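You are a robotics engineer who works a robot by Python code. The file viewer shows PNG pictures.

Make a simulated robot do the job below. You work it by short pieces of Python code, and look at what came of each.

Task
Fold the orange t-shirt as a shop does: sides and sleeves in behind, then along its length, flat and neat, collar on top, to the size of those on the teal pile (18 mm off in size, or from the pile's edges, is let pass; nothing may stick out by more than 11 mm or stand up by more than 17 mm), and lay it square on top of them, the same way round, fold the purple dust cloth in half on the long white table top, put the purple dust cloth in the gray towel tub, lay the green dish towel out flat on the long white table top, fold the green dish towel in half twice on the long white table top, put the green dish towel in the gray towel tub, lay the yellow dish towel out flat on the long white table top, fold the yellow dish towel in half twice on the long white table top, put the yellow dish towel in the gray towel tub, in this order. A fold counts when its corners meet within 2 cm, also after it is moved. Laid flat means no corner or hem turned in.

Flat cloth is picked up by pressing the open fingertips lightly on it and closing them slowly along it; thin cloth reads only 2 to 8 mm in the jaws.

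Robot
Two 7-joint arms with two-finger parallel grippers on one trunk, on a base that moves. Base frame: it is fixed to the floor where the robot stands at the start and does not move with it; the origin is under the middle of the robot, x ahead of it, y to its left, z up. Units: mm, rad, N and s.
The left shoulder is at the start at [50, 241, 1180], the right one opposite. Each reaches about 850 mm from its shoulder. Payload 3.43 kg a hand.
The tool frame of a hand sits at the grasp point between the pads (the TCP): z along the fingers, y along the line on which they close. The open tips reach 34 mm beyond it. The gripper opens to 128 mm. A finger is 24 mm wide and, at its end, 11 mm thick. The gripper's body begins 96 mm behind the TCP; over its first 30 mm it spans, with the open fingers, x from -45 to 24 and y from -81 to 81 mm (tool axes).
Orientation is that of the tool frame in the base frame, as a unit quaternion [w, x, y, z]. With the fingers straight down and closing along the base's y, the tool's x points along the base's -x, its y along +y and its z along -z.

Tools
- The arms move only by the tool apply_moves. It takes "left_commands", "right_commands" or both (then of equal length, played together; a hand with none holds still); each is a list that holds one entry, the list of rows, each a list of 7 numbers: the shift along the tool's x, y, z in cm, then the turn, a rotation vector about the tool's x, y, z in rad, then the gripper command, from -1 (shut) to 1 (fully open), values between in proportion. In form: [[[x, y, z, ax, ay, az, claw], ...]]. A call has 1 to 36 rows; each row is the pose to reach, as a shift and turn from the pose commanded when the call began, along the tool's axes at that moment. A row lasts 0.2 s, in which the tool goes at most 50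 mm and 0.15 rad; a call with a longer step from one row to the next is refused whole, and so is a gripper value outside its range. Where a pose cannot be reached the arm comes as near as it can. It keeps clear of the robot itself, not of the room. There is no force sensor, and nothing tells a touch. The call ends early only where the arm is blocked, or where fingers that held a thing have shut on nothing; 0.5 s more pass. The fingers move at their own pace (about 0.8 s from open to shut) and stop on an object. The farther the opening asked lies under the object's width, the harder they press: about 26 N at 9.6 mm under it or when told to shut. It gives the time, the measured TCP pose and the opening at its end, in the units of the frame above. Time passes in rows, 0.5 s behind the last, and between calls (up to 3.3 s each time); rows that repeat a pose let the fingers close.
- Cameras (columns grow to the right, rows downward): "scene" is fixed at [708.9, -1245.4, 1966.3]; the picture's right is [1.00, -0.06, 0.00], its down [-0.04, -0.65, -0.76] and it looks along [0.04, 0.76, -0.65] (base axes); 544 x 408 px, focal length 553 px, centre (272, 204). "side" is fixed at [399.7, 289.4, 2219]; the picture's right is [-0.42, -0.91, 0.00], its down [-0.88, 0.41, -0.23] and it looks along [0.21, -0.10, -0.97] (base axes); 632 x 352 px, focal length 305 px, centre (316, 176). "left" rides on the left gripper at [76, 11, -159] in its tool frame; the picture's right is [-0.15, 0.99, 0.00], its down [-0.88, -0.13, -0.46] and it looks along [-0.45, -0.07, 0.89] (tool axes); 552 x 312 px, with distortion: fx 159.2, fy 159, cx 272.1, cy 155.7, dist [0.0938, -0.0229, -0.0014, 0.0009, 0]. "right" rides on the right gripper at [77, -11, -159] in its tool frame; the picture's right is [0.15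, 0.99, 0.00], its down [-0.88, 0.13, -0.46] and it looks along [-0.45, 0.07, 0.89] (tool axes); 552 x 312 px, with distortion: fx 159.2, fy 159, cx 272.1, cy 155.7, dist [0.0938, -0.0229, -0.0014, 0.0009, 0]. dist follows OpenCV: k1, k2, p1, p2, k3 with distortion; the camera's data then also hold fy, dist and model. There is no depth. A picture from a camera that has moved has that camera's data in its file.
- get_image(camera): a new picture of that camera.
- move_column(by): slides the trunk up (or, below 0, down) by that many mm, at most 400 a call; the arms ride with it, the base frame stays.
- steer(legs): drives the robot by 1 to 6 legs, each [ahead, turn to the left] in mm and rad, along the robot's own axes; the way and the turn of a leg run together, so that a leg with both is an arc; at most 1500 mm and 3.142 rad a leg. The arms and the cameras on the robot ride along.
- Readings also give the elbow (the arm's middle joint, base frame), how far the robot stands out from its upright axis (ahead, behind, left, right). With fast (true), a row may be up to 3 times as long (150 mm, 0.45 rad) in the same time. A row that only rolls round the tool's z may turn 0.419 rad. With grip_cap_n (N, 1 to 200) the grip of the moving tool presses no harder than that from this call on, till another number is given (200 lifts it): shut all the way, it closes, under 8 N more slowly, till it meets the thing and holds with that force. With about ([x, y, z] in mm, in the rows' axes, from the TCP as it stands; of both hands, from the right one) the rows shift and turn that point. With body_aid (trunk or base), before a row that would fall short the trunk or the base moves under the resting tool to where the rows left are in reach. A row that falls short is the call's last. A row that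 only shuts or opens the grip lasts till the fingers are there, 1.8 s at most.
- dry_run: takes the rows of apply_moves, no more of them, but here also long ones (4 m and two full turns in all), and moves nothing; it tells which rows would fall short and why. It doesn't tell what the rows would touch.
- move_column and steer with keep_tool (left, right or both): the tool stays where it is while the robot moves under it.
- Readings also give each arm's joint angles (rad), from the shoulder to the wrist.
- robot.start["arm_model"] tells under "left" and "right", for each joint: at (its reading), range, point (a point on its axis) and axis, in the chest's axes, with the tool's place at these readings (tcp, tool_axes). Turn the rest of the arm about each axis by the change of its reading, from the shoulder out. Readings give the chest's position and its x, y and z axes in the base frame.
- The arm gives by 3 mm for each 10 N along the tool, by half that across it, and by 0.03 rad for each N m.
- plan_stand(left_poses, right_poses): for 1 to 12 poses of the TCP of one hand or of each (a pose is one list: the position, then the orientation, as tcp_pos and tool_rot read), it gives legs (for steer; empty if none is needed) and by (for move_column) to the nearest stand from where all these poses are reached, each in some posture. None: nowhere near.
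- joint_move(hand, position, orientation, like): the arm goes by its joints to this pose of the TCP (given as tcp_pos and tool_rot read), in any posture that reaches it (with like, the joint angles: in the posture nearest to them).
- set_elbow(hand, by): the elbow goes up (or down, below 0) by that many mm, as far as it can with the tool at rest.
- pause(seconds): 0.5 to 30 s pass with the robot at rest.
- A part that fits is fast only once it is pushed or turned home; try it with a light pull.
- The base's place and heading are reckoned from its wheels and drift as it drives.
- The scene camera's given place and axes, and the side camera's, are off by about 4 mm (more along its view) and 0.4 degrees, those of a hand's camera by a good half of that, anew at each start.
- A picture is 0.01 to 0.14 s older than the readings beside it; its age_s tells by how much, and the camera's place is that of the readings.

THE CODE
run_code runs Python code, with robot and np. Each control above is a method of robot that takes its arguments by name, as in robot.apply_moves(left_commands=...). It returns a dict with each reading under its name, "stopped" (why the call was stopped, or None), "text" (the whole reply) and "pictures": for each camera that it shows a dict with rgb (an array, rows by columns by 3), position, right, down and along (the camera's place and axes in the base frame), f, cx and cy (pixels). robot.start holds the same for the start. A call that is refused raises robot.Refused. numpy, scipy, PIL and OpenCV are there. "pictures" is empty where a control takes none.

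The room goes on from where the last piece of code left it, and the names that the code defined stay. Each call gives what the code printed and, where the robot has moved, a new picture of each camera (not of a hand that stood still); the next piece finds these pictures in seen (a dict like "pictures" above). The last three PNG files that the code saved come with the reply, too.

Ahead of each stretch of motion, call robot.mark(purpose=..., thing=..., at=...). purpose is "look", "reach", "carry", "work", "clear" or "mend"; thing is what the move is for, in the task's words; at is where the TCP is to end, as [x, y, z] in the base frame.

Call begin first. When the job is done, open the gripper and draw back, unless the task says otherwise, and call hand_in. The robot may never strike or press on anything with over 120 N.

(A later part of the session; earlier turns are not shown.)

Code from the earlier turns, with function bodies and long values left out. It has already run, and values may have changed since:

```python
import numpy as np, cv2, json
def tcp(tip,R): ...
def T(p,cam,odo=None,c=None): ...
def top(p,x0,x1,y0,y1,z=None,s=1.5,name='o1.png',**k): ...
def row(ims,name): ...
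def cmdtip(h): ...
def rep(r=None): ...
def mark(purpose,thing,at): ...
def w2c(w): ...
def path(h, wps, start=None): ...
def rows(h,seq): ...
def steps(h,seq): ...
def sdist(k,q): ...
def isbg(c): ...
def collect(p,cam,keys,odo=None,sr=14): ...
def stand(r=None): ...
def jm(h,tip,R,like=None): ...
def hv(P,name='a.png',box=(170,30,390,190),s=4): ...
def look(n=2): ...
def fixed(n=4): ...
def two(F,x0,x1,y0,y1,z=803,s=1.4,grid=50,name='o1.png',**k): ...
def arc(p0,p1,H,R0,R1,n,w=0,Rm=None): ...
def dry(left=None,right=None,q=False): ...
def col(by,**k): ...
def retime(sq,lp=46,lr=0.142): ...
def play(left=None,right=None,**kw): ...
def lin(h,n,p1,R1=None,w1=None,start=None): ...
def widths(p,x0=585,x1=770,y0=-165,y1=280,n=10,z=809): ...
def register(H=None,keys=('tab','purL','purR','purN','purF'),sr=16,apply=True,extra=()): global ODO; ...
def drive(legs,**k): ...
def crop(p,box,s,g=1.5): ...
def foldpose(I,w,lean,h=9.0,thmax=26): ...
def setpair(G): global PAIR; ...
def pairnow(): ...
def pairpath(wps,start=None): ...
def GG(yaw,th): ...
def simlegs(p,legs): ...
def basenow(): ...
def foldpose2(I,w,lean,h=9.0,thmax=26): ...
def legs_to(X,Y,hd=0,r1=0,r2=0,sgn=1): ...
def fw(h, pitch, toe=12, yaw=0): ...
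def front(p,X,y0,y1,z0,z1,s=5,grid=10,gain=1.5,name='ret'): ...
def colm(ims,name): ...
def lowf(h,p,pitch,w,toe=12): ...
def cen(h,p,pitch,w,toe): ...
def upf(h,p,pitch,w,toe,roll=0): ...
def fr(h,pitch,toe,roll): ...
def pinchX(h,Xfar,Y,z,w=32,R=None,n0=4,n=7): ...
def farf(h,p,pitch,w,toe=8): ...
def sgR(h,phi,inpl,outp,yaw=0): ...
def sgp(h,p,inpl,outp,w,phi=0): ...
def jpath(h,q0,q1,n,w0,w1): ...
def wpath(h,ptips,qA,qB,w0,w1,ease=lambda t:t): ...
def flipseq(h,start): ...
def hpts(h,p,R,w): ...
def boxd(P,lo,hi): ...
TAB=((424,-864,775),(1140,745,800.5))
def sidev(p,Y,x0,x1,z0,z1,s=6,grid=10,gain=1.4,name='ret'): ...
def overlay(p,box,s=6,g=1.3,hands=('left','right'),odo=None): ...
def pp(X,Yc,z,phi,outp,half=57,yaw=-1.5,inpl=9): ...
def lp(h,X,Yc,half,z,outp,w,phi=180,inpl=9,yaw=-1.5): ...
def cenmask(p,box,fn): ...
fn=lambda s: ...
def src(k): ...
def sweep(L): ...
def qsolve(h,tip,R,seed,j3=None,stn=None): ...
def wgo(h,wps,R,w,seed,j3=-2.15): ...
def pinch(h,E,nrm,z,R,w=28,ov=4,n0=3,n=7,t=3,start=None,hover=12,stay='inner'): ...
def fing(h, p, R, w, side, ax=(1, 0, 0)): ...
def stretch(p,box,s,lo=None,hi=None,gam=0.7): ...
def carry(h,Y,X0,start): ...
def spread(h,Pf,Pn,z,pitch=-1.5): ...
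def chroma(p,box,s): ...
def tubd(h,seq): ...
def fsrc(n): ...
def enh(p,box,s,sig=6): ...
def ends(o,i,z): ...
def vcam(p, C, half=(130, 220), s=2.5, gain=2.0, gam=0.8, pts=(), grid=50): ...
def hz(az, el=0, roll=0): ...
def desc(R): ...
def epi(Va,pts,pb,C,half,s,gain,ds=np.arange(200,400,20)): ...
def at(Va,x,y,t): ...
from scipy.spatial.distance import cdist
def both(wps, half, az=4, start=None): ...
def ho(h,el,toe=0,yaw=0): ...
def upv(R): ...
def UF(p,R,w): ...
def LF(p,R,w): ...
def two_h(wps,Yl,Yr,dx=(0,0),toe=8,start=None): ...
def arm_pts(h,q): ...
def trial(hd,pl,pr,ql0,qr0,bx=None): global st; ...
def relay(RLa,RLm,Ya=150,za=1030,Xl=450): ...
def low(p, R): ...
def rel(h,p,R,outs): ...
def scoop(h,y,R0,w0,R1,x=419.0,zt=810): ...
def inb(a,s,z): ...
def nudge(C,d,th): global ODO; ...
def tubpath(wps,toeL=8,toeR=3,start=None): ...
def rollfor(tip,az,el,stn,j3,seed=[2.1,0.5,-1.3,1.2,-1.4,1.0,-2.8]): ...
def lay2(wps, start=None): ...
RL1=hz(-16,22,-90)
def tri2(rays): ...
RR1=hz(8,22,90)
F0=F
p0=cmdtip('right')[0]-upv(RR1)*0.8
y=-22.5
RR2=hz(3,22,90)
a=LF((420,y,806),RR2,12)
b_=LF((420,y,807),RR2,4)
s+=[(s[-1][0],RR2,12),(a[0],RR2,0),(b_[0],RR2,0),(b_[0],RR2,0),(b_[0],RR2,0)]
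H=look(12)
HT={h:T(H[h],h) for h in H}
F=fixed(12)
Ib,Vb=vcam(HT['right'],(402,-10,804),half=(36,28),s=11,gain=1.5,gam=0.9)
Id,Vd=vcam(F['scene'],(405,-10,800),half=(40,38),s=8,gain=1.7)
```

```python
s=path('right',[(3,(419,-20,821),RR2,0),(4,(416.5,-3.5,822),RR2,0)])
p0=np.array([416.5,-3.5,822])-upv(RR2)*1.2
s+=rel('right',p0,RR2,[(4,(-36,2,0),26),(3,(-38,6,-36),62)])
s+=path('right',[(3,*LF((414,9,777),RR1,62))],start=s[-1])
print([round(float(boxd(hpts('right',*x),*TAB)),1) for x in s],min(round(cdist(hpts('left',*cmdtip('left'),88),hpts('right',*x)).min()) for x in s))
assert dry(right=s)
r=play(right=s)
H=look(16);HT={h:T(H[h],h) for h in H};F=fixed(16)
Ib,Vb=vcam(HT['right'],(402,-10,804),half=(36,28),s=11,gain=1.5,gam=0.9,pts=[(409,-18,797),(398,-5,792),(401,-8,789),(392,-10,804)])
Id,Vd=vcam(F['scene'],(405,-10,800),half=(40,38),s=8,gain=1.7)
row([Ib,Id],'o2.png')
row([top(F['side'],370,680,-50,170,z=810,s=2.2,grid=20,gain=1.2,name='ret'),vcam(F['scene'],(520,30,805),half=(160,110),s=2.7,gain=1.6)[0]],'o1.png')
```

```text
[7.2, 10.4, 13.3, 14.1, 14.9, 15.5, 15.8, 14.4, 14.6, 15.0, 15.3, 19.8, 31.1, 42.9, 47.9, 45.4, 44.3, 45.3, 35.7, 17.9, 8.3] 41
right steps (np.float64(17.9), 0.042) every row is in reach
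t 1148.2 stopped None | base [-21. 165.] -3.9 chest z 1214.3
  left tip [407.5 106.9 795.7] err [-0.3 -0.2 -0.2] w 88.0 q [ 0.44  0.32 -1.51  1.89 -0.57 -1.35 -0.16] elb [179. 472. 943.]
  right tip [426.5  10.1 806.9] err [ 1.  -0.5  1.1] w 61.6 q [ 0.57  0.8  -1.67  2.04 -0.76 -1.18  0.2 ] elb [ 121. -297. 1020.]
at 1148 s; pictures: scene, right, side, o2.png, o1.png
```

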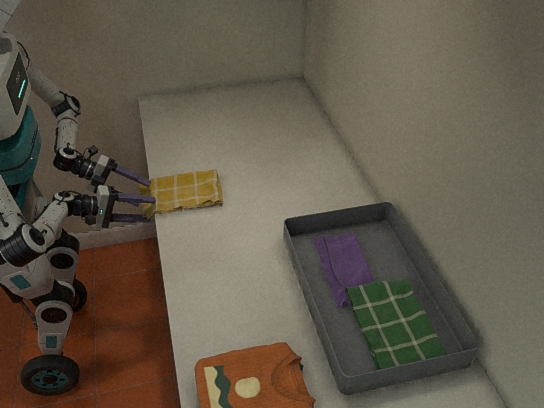

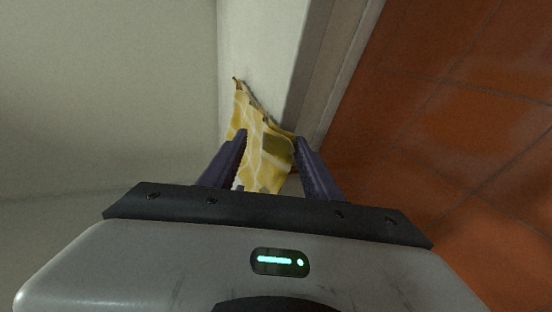

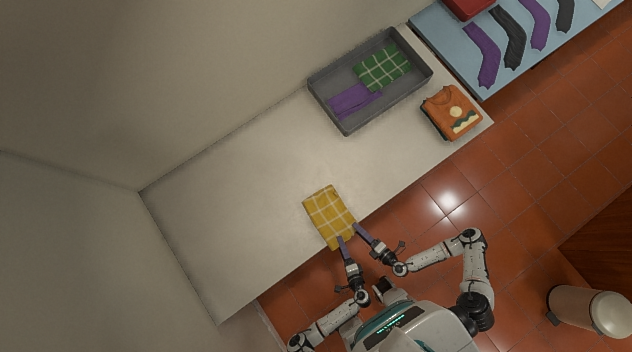

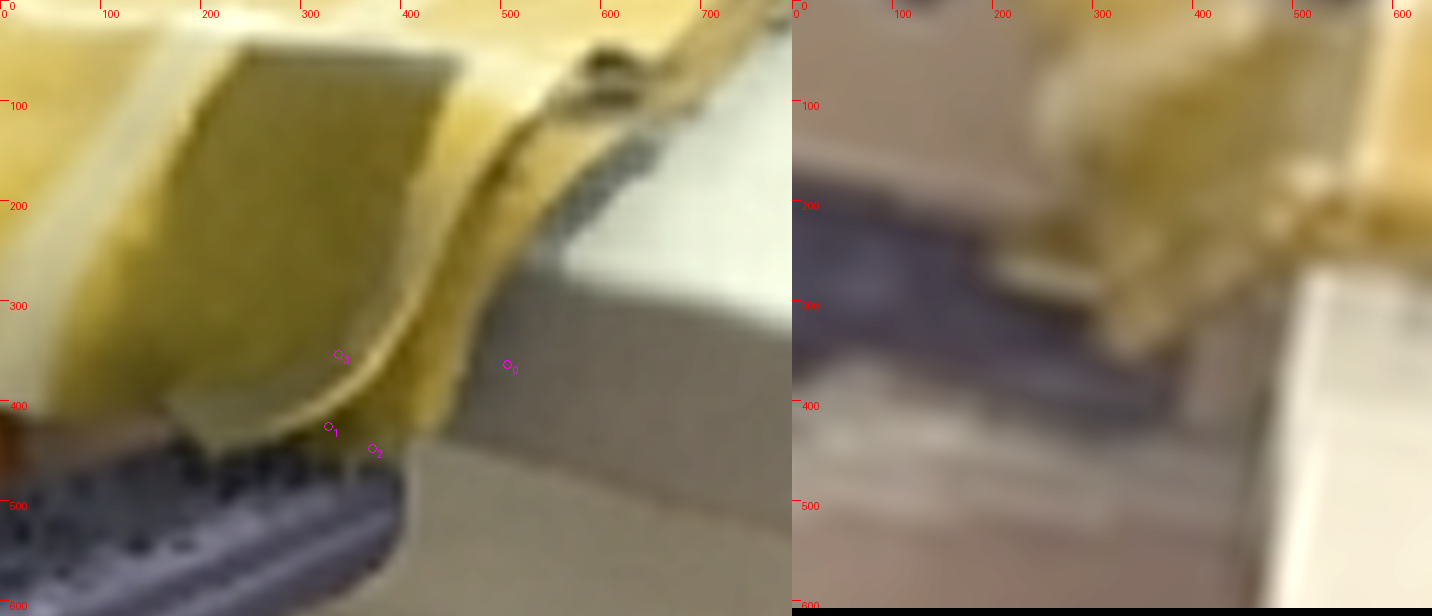

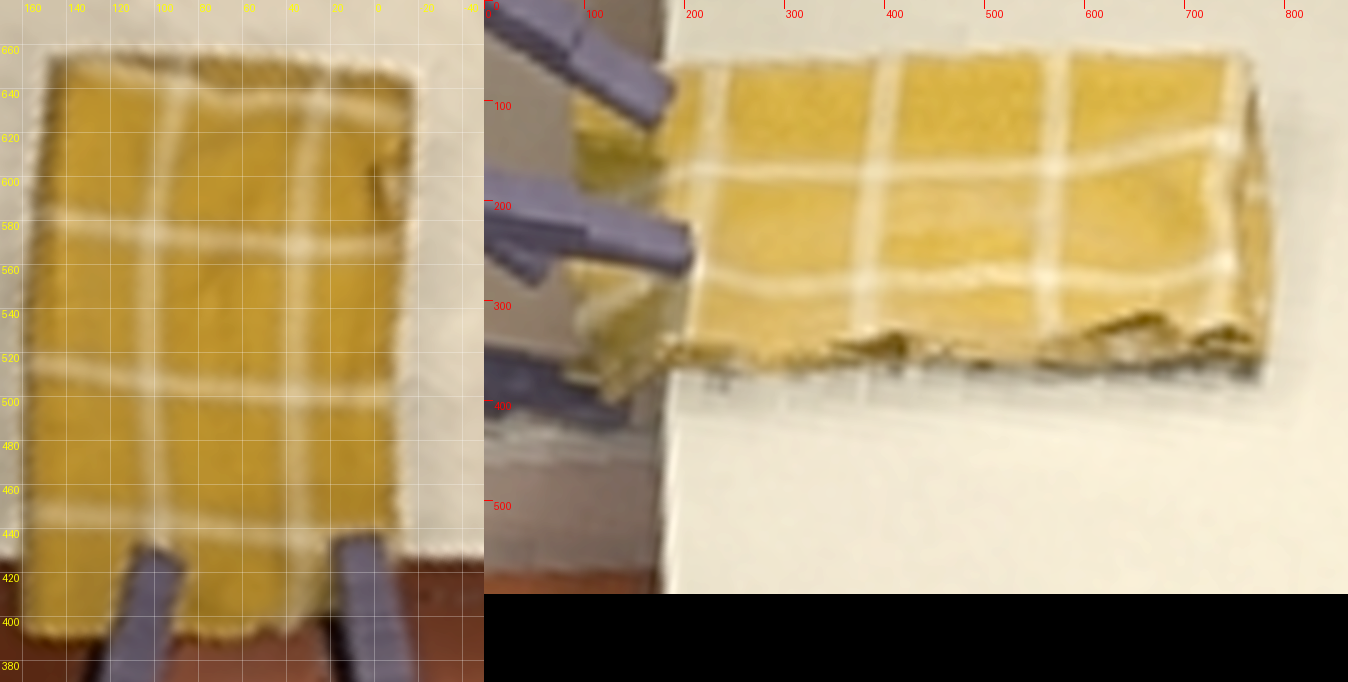

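```python
yL=101;yR=8
l=path('left',[(4,*LF((415,yL,776),RL1,62)),(3,*LF((411,yL,790),RL1,52)),(3,*LF((409,yL,801),RL1,40)),(2,*LF((412,yL,809),RL1,32))])
rr=path('right',[(4,*LF((412,9,780),RR1,60)),(3,*LF((408,yR,790),RR1,52)),(3,*LF((407,yR,801),RR1,40)),(2,*LF((411,yR,809),RR1,32))])
print([round(float(boxd(hpts('left',*x),*TAB)),1) for x in l],[round(cdist(hpts('left',*a),hpts('right',*b_)).min()) for a,b_ in zip(l,rr)][::3])
assert dry(l,rr)
mark('reach','yellow dish towel',tcp(*rr[-1][:2]))
r=play(l,rr)
H=look(12);HT={h:T(H[h],h) for h in H};F=fixed(12)
Ib,Vb=vcam(HT['right'],(400,0,812),half=(40,30),s=9,gain=1.5,gam=0.9)
Ia,Va=vcam(HT['left'],(400,110,812),half=(50,38),s=7,gain=1.5,gam=0.9)
row([Ia,Ib],'o2.png')
Id,Vd=vcam(F['scene'],(405,0,810),half=(40,38),s=8,gain=1.7)
row([top(F['side'],370,470,-50,170,z=812,s=4,grid=10,gain=1.2,name='ret'),Id],'o1.png')
```

```text
[32.0, 21.8, 11.4, 5.7, 6.2, 8.1, 9.7, 10.8, 11.7, 11.7, 11.4, 12.2] [41, 37, 39, 40]
left steps (np.float64(6.5), 0.048) right steps (np.float64(3.3), 0.0) every row is in reach
t 1151.0 stopped None | base [-21. 165.] -3.9 chest z 1214.3
  left tip [417.7  99.  823.6] err [-0.  -0.4 -0.2] w 32.4 q [ 0.43  0.31 -1.53  1.87 -0.74 -1.34 -0.1 ] elb [177. 470. 941.]
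  right tip [417.3   8.2 824.3] err [ 0.3 -0.6  0.5] w 31.6 q [ 0.57  0.84 -1.67  2.12 -0.74 -1.2   0.16] elb [ 116. -305. 1026.]
at 1151 s; pictures: scene, right, left, side, o2.png, o1.png
```

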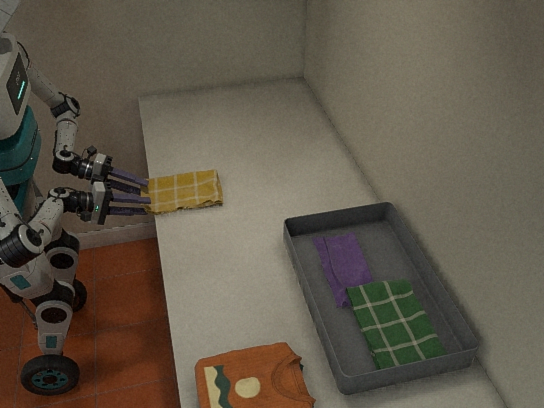

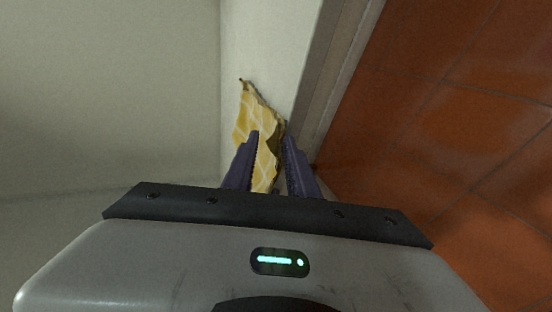

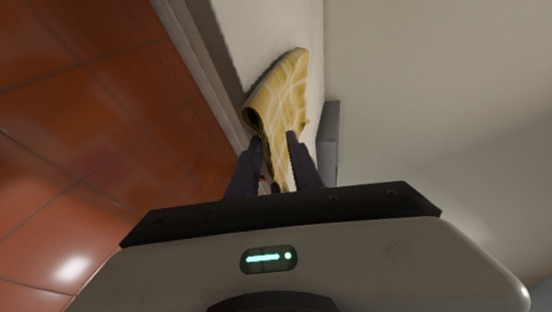

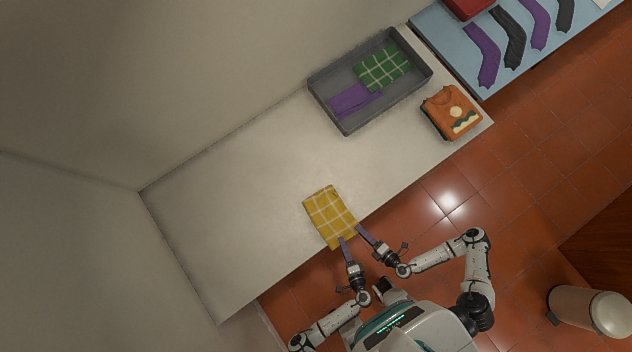

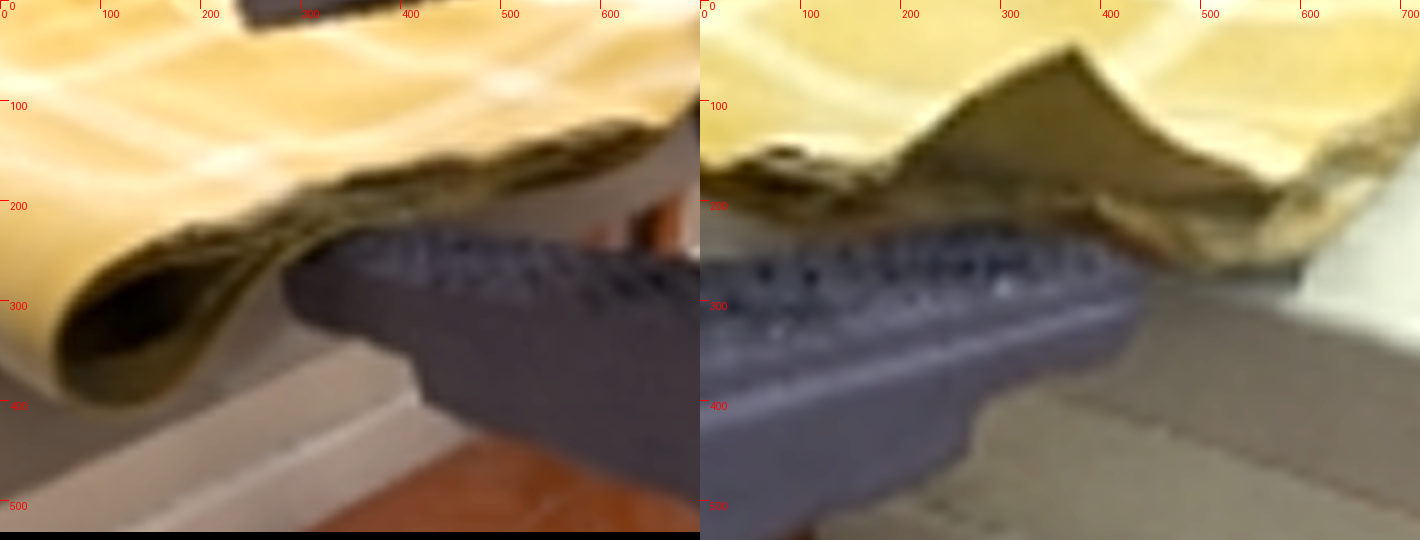

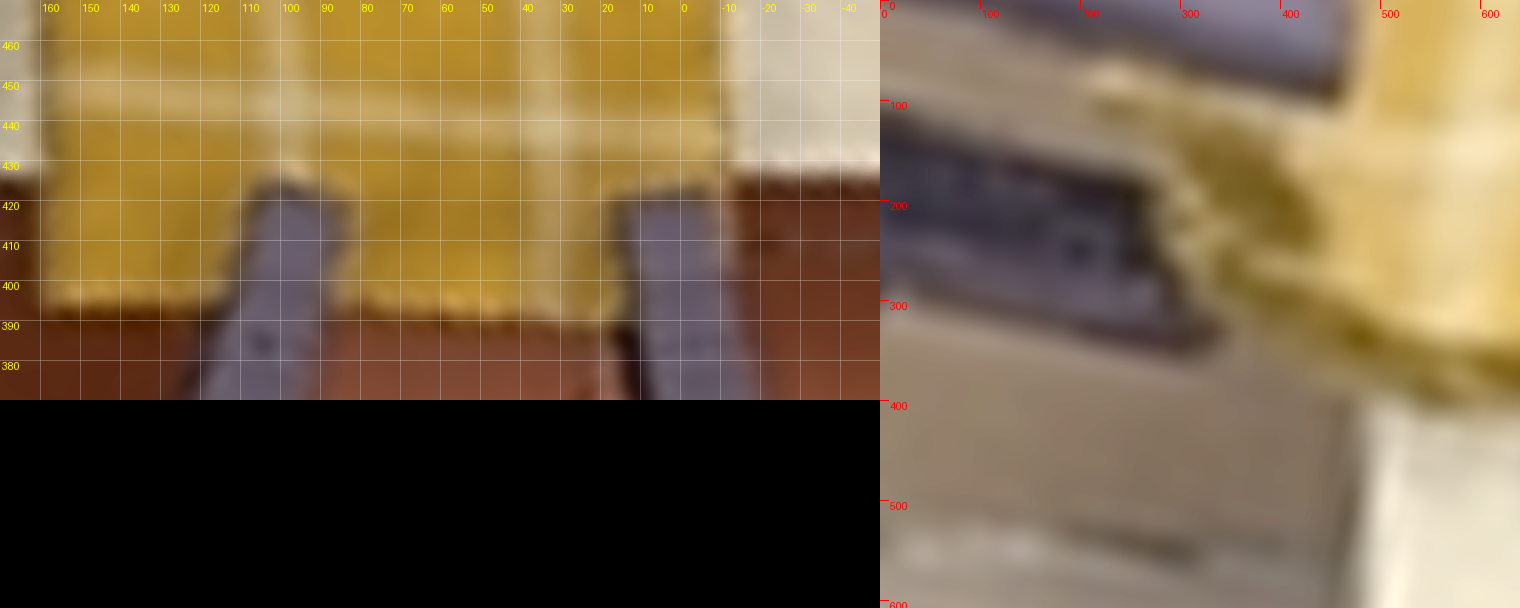

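```python
def shut(h,x,y,R,zt=809):
    s=path(h,[(2,*LF((x,y,zt),R,24))]);a=LF((x,y,zt+0.5),R,13);b_=LF((x,y,zt+1),R,5)
    return s+[(s[-1][0],R,12),(a[0],R,0),(b_[0],R,0),(b_[0],R,0),(b_[0],R,0)]
l=shut('left',414,101,RL1);rr=shut('right',416,3,RR1)
r=play(l,rr)
H=look(12);HT={h:T(H[h],h) for h in H};F=fixed(12)
Ib,Vb=vcam(HT['right'],(400,0,812),half=(40,30),s=9,gain=1.5,gam=0.9)
Ia,Va=vcam(HT['left'],(400,110,812),half=(50,38),s=7,gain=1.5,gam=0.9)
row([Ia,Ib],'o2.png')
Id,Vd=vcam(F['scene'],(405,0,810),half=(40,38),s=8,gain=1.7)
row([top(F['side'],370,680,-50,170,z=810,s=2.2,grid=20,gain=1.2,name='ret'),Id],'o1.png')
```

```text
t 1153.1 stopped None | base [-21. 165.] -3.9 chest z 1214.3
  left tip [414.7 100.2 812.1] err [-0.2 -0.6 -0.3] w 4.3 q [ 0.42  0.31 -1.54  1.84 -0.76 -1.32 -0.07] elb [173. 470. 939.]
  right tip [416.5   2.8 812.9] err [-0.4 -0.4  0.6] w 4.3 q [ 0.55  0.84 -1.67  2.09 -0.77 -1.18  0.2 ] elb [ 113. -306. 1025.]
at 1153 s; pictures: scene, right, left, side, o2.png, o1.png
```

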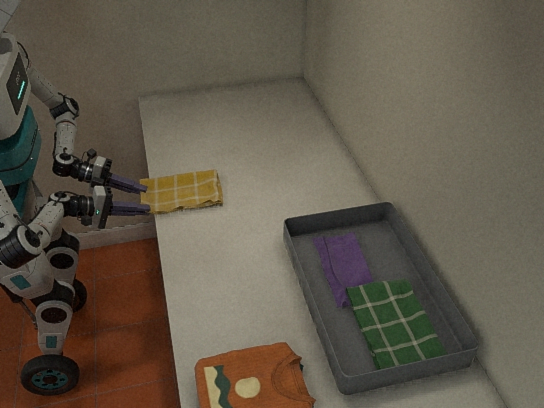

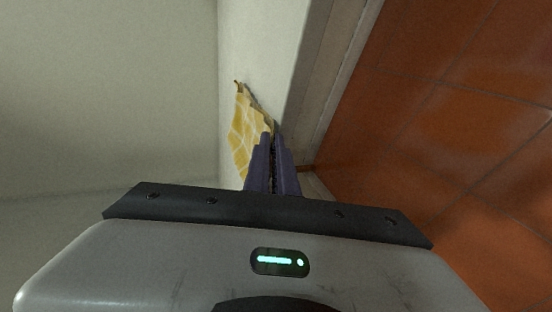

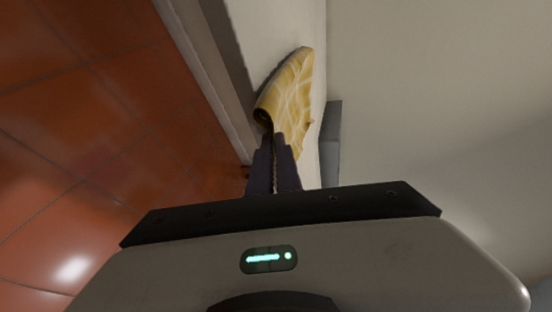

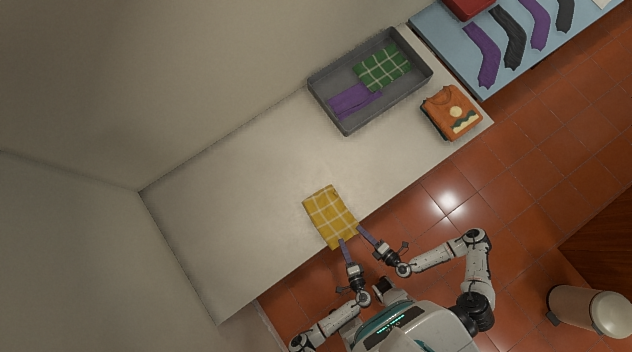

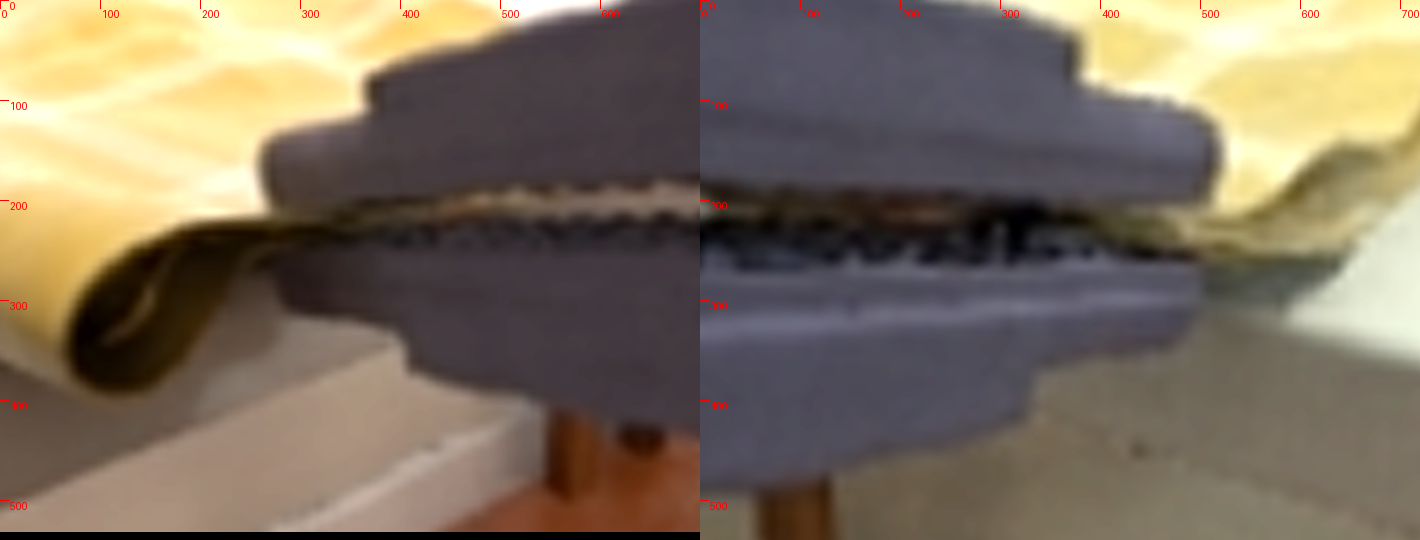

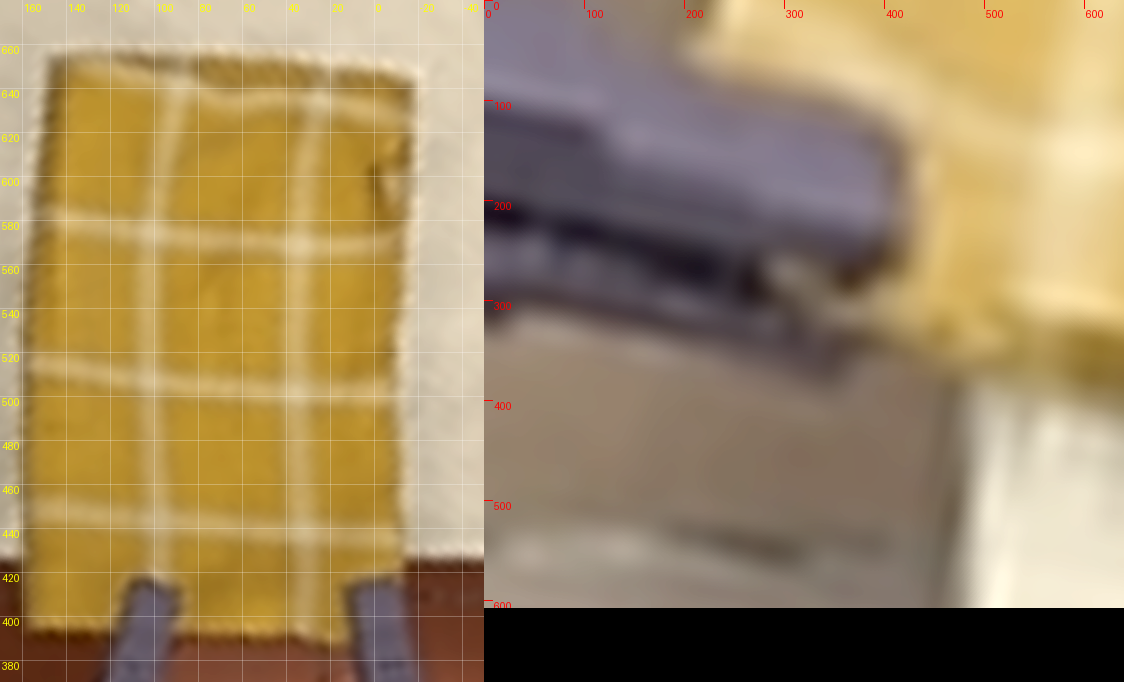

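```python
Rd=hz(-14,48,0)
p0=cmdtip('left')[0]-upv(RL1)*2.15
l=rel('left',p0,RL1,[(4,(-30,4,-2),26)])
l+=path('left',[(3,(392,112,866),hz(-16,26,-78),14),(5,(500,96,880),hz(-15,40,-30),0),(4,low((590,73,836),Rd),Rd,0),(3,low((590,73,802.6),Rd),Rd,0)],start=l[-1])
pr0,_=cmdtip('right');p0r=pr0-upv(RR1)*2.15
n=len(l)
rr=[(pr0,RR1,0)]*(n-6)+[LF(p0r,RR1,6)[:2]+(20,),LF(p0r,RR1,13)[:2]+(20,),LF(p0r,RR1,20)]+path('right',[(3,*LF(p0r+[-1,0,-7],RR1,42))],start=LF(p0r,RR1,20))
l2_=lin('left',9,low((635,73,802.6),Rd),Rd,0,start=l[-1]);l2_+=path('left',[(3,low((622,84,850),Rd),Rd,0)],start=l2_[-1])
print([round(cdist(hpts('left',*a),hpts('right',*b_)).min()) for a,b_ in zip(l+l2_,rr+[rr[-1]]*len(l2_))])
CL=((388,-14,790),(656,160,828))
print([round(float(boxd(hpts('left',*x),*CL))) for x in l],[round(float(boxd(hpts('right',*x),*TAB)),1) for x in rr[-6:]])
dry(l+l2_,rr)
```

```text
[47, 47, 47, 47, 48, 52, 54, 54, 54, 58, 60, 55, 51, 48, 53, 61, 72, 91, 89, 80, 64, 47, 38, 42, 46, 51, 55, 59, 62, 65, 69, 73, 79, 89, 96]
[-15, -18, -19, -18, -18, -14, -4, 1, -1, 7, 21, 25, 30, 34, 38, 40, 37, 29, 19, 8, -5, -19, -13] [9.4, 10.0, 10.3, 9.9, 8.6, 7.7]
left steps (np.float64(35.6), 0.195) right steps (np.float64(3.5), 0.0) every row is in reach
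at 1153 s; pictures: scene, side
```

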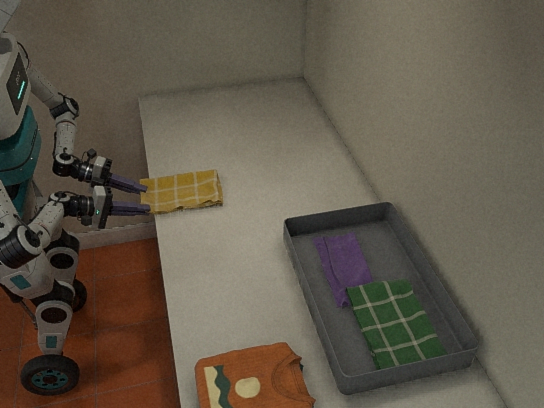

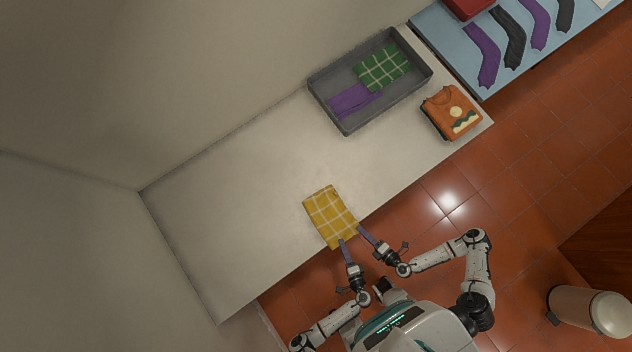

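```python
l=rel('left',p0,RL1,[(4,(-35,5,-2),26)])
l+=path('left',[(3,(386,112,866),hz(-16,26,-78),14),(5,(500,96,880),hz(-15,40,-30),0),(4,low((590,73,836),Rd),Rd,0),(3,low((590,73,802.6),Rd),Rd,0)],start=l[-1])
assert len(l)==len(rr)
mark('work','yellow dish towel',tcp(*l2_[8][:2]))
r=play(l+l2_,rr)
H=look(12);HT={h:T(H[h],h) for h in H};F=fixed(16)
Ib,Vb=vcam(HT['right'],(440,0,808),half=(40,30),s=9,gain=1.3,gam=0.9)
Id,Vd=vcam(F['scene'],(440,0,805),half=(40,34),s=8,gain=1.7)
row([Ib,Id],'o2.png')
row([top(F['side'],400,720,-50,190,z=810,s=2.2,grid=20,gain=1.2,name='ret'),vcam(F['scene'],(560,30,805),half=(160,110),s=2.7,gain=1.6)[0]],'o1.png')
```

```text
left hand would fall short: row 6, 7 (row 6: the arm would meet the robot's body; short by 30.0 mm and 0.14 rad; another posture of the arm reaches the last pose; with body_aid the robot looks for a place from which the rows are in reach)
Traceback (most recent call last):
  File "code508", line 5, in <module>
    r=play(l+l2_,rr)
  File "code30", line 20, in play
    return _play(sq.get('left'),sq.get('right'),**kw)
  File "code24", line 20, in play
    if check: assert dry(sq.get('left'),sq.get('right'),q=True),'out of reach'
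                     ~~~^^^^^^^^^^^^^^^^^^^^^^^^^^^^^^^^^^^^^^^
AssertionError: out of reach
at 1153 s; pictures: scene, side
```

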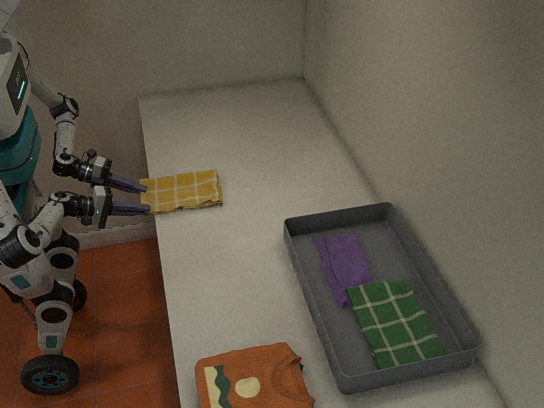

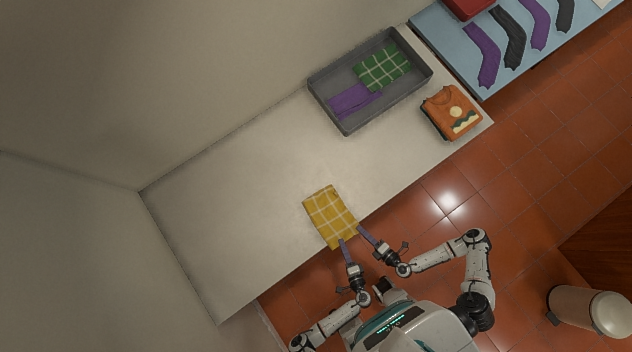

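```python
Rx=hz(-24,27,-90)
l=rel('left',p0,RL1,[(1,(-2,0,0),20)])[:4]
l+=path('left',[(4,*LF(p0+[-34,5,-2],Rx,26)),(3,(387,112,866),hz(-24,32,-80),14),(5,(500,96,880),hz(-17,42,-30),0),(4,low((590,73,836),Rd),Rd,0),(3,low((590,73,802.6),Rd),Rd,0)],start=l[-1])
assert len(l)==len(rr)
print(min(round(cdist(hpts('left',*a),hpts('right',*b_)).min()) for a,b_ in zip(l,rr)))
assert dry(l+l2_,rr)
r=play(l+l2_,rr)
H=look(12);HT={h:T(H[h],h) for h in H};F=fixed(16)
Ib,Vb=vcam(HT['right'],(440,0,808),half=(40,30),s=9,gain=1.3,gam=0.9)
Id,Vd=vcam(F['scene'],(440,0,805),half=(40,34),s=8,gain=1.7)
row([Ib,Id],'o2.png')
row([top(F['side'],400,720,-50,190,z=810,s=2.2,grid=20,gain=1.2,name='ret'),vcam(F['scene'],(560,30,805),half=(160,110),s=2.7,gain=1.6)[0]],'o1.png')
```

```text
38
left steps (np.float64(35.3), 0.188) right steps (np.float64(3.5), 0.0) every row is in reach
t 1161.8 stopped None | base [-21. 165.] -3.9 chest z 1214.7
  left tip [630.7  82.  858.1] err [0.  0.1 0.1] w 0.0 q [ 1.24  0.12 -1.6   1.25  0.58 -1.07 -1.92] elb [ 339.  398. 1112.]
  right tip [422.9   3.7 823.2] err [-0.  -0.4  0.4] w 42.3 q [ 0.59  0.85 -1.68  2.11 -0.74 -1.18  0.19] elb [ 118. -307. 1030.]
at 1162 s; pictures: scene, right, left, side, o2.png, o1.png
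```

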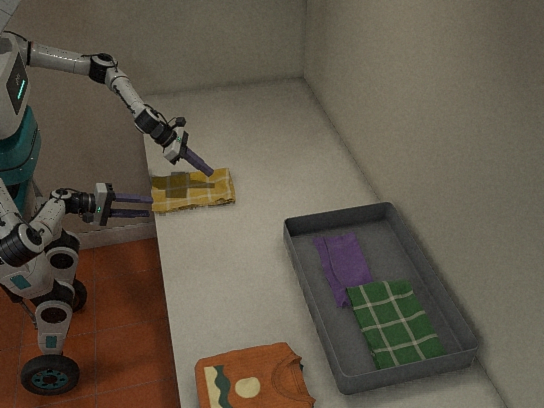

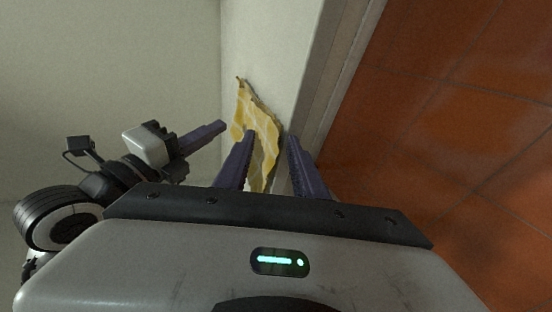

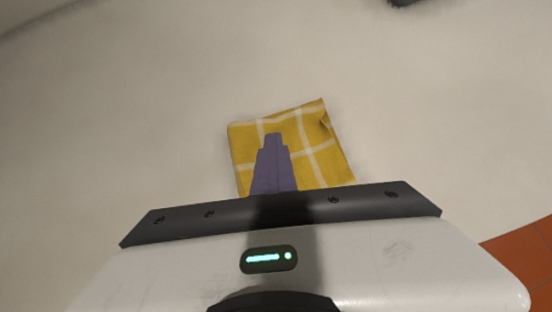

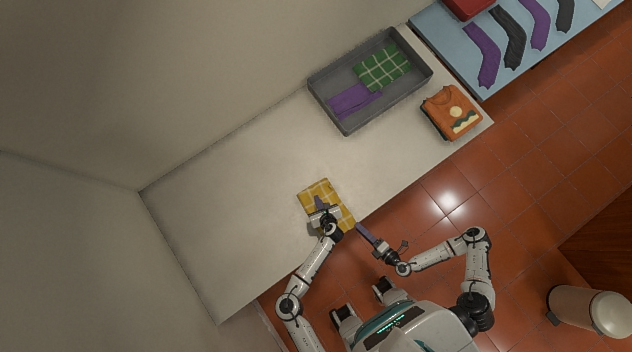

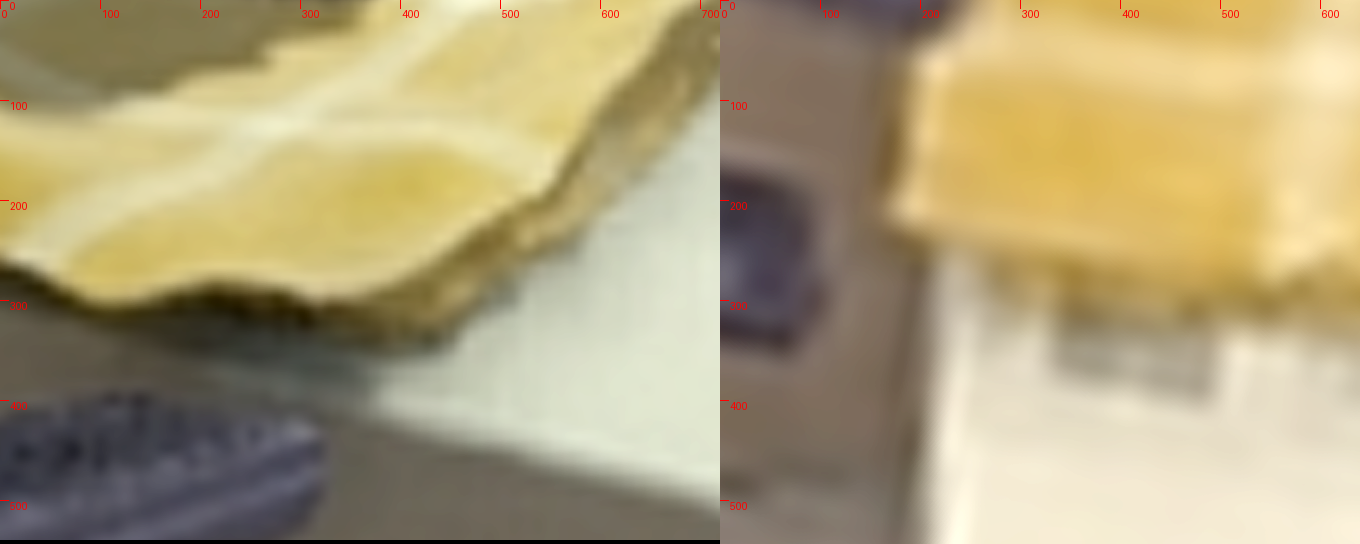

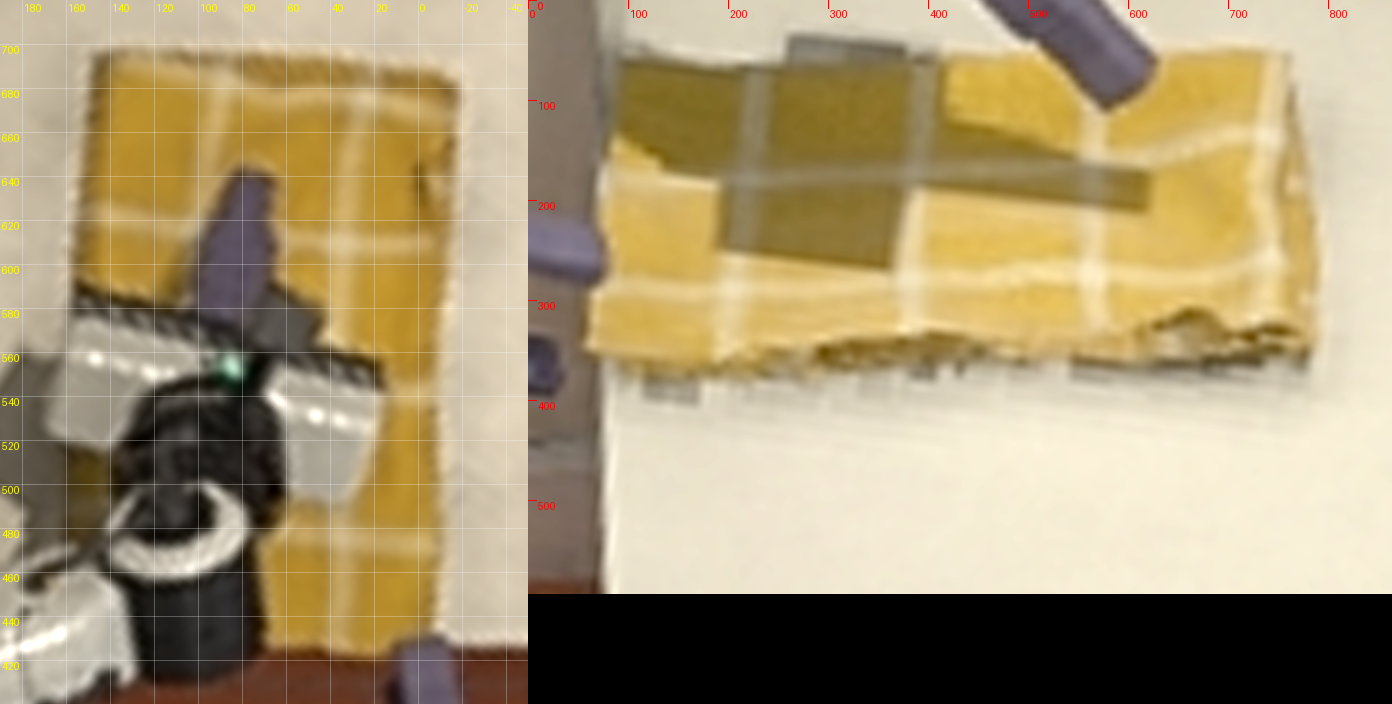

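```python
H=look(30);HT={h:T(H[h],h) for h in H};F=fixed(30)
Ib,Vb=vcam(HT['right'],(435,0,806),half=(28,18),s=16,gain=1.4,gam=0.75,pts=[(424.5,y,800.5) for y in (-20,-10,0,10)]+[(440,y,800.5) for y in (-10,0)])
Id,Vd=vcam(F['scene'],(435,0,805),half=(24,24),s=12,gain=1.7,pts=[(424.5,y,800.5) for y in (-20,-10)])
row([Ib,Id],'o2.png')
row([stretch(H['right'],(255,118,295,158),18,15,190),stretch(F['scene'],(144,200,170,222),32,50,170)],'o1.png')
print(np.round(HT['right']['position']))
```

```text
[258. -98. 904.]
at 1162 s; pictures: o2.png, o1.png
```

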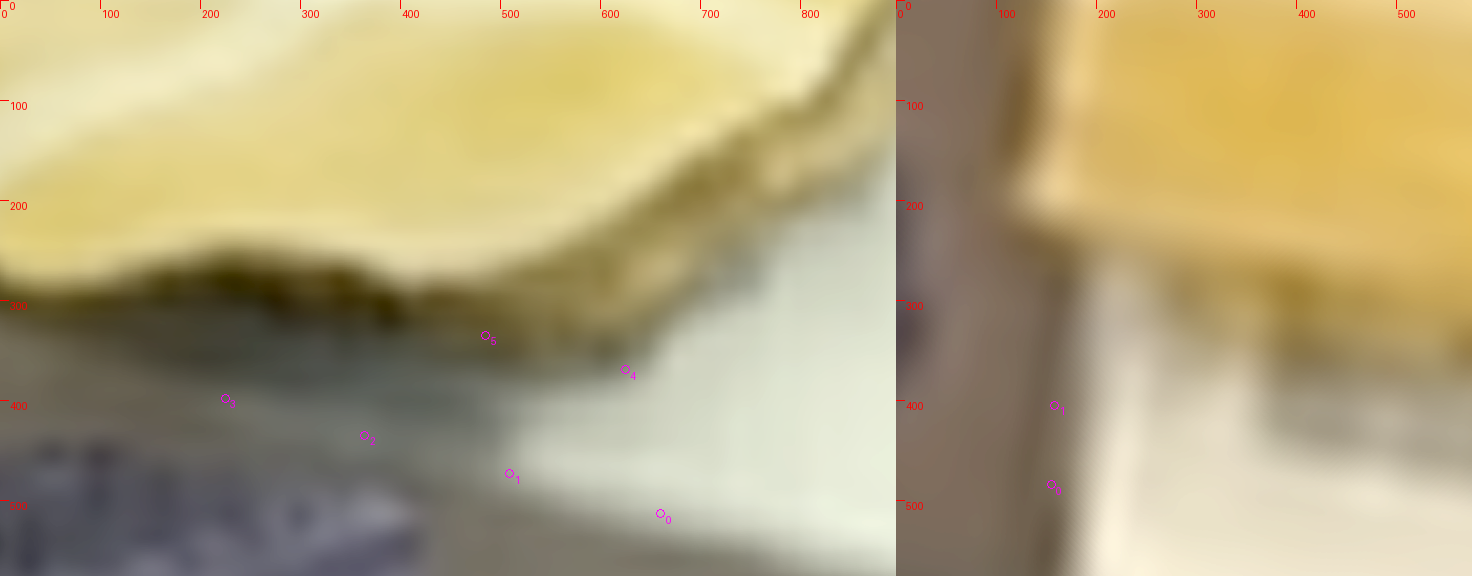

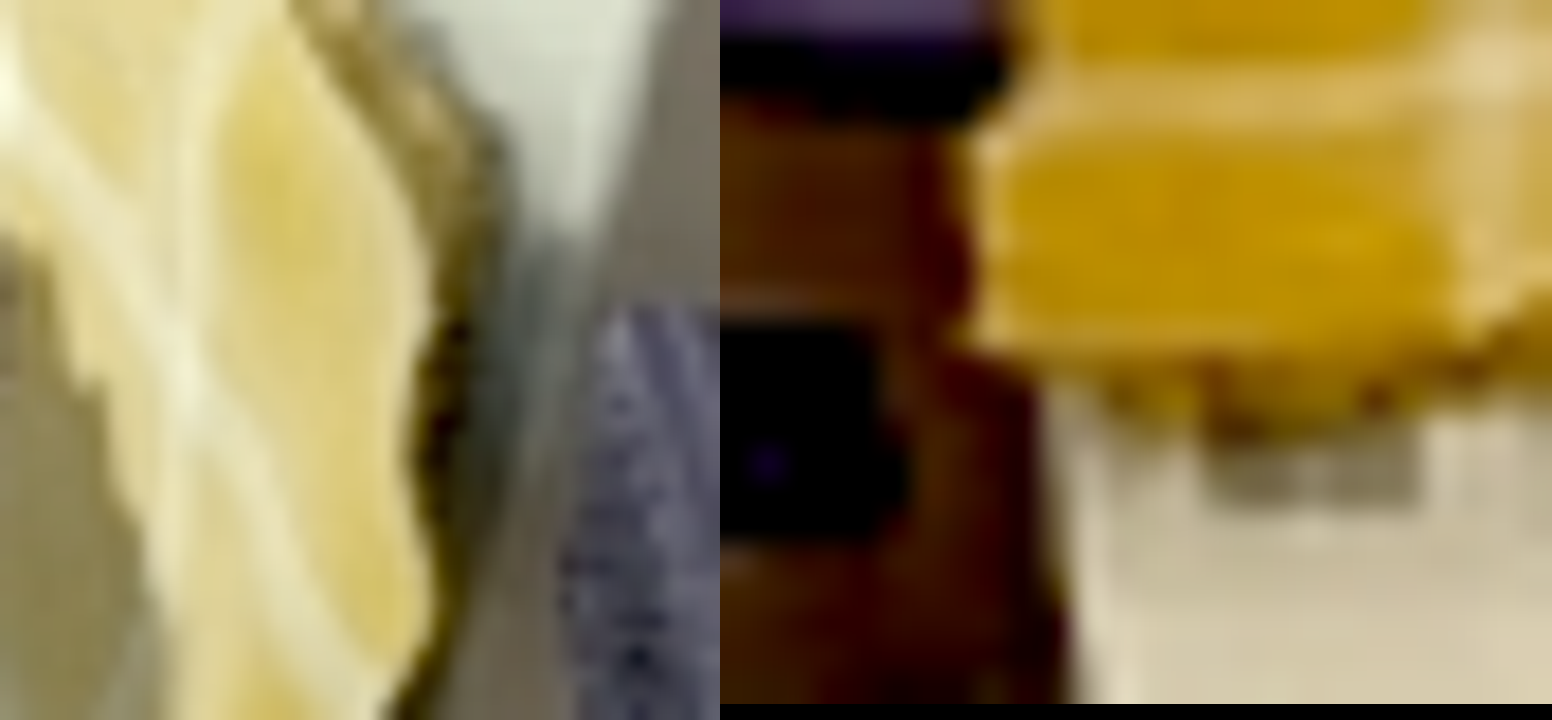

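```python
Ia,Va=vcam(HT['left'],(675,0,812),half=(45,40),s=8,gain=1.4,gam=0.8)
Id,Vd=vcam(F['scene'],(675,-5,812),half=(40,32),s=9,gain=1.7)
row([Ia,Id],'o1.png')
Ig,Vg=vcam(HT['right'],(675,-5,812),half=(40,32),s=9,gain=1.3)
Ih,Vh=vcam(HT['left'],(680,140,812),half=(45,40),s=8,gain=1.4,gam=0.8)
row([Ig,Ih],'o2.png')
top(HT['left'],560,720,-40,180,z=815,s=4,grid=10,gain=1.3,name='o3.png')
print(np.round(HT['left']['position']))
```

```text
[ 557.   90. 1055.]
at 1162 s; pictures: o1.png, o2.png, o3.png
```

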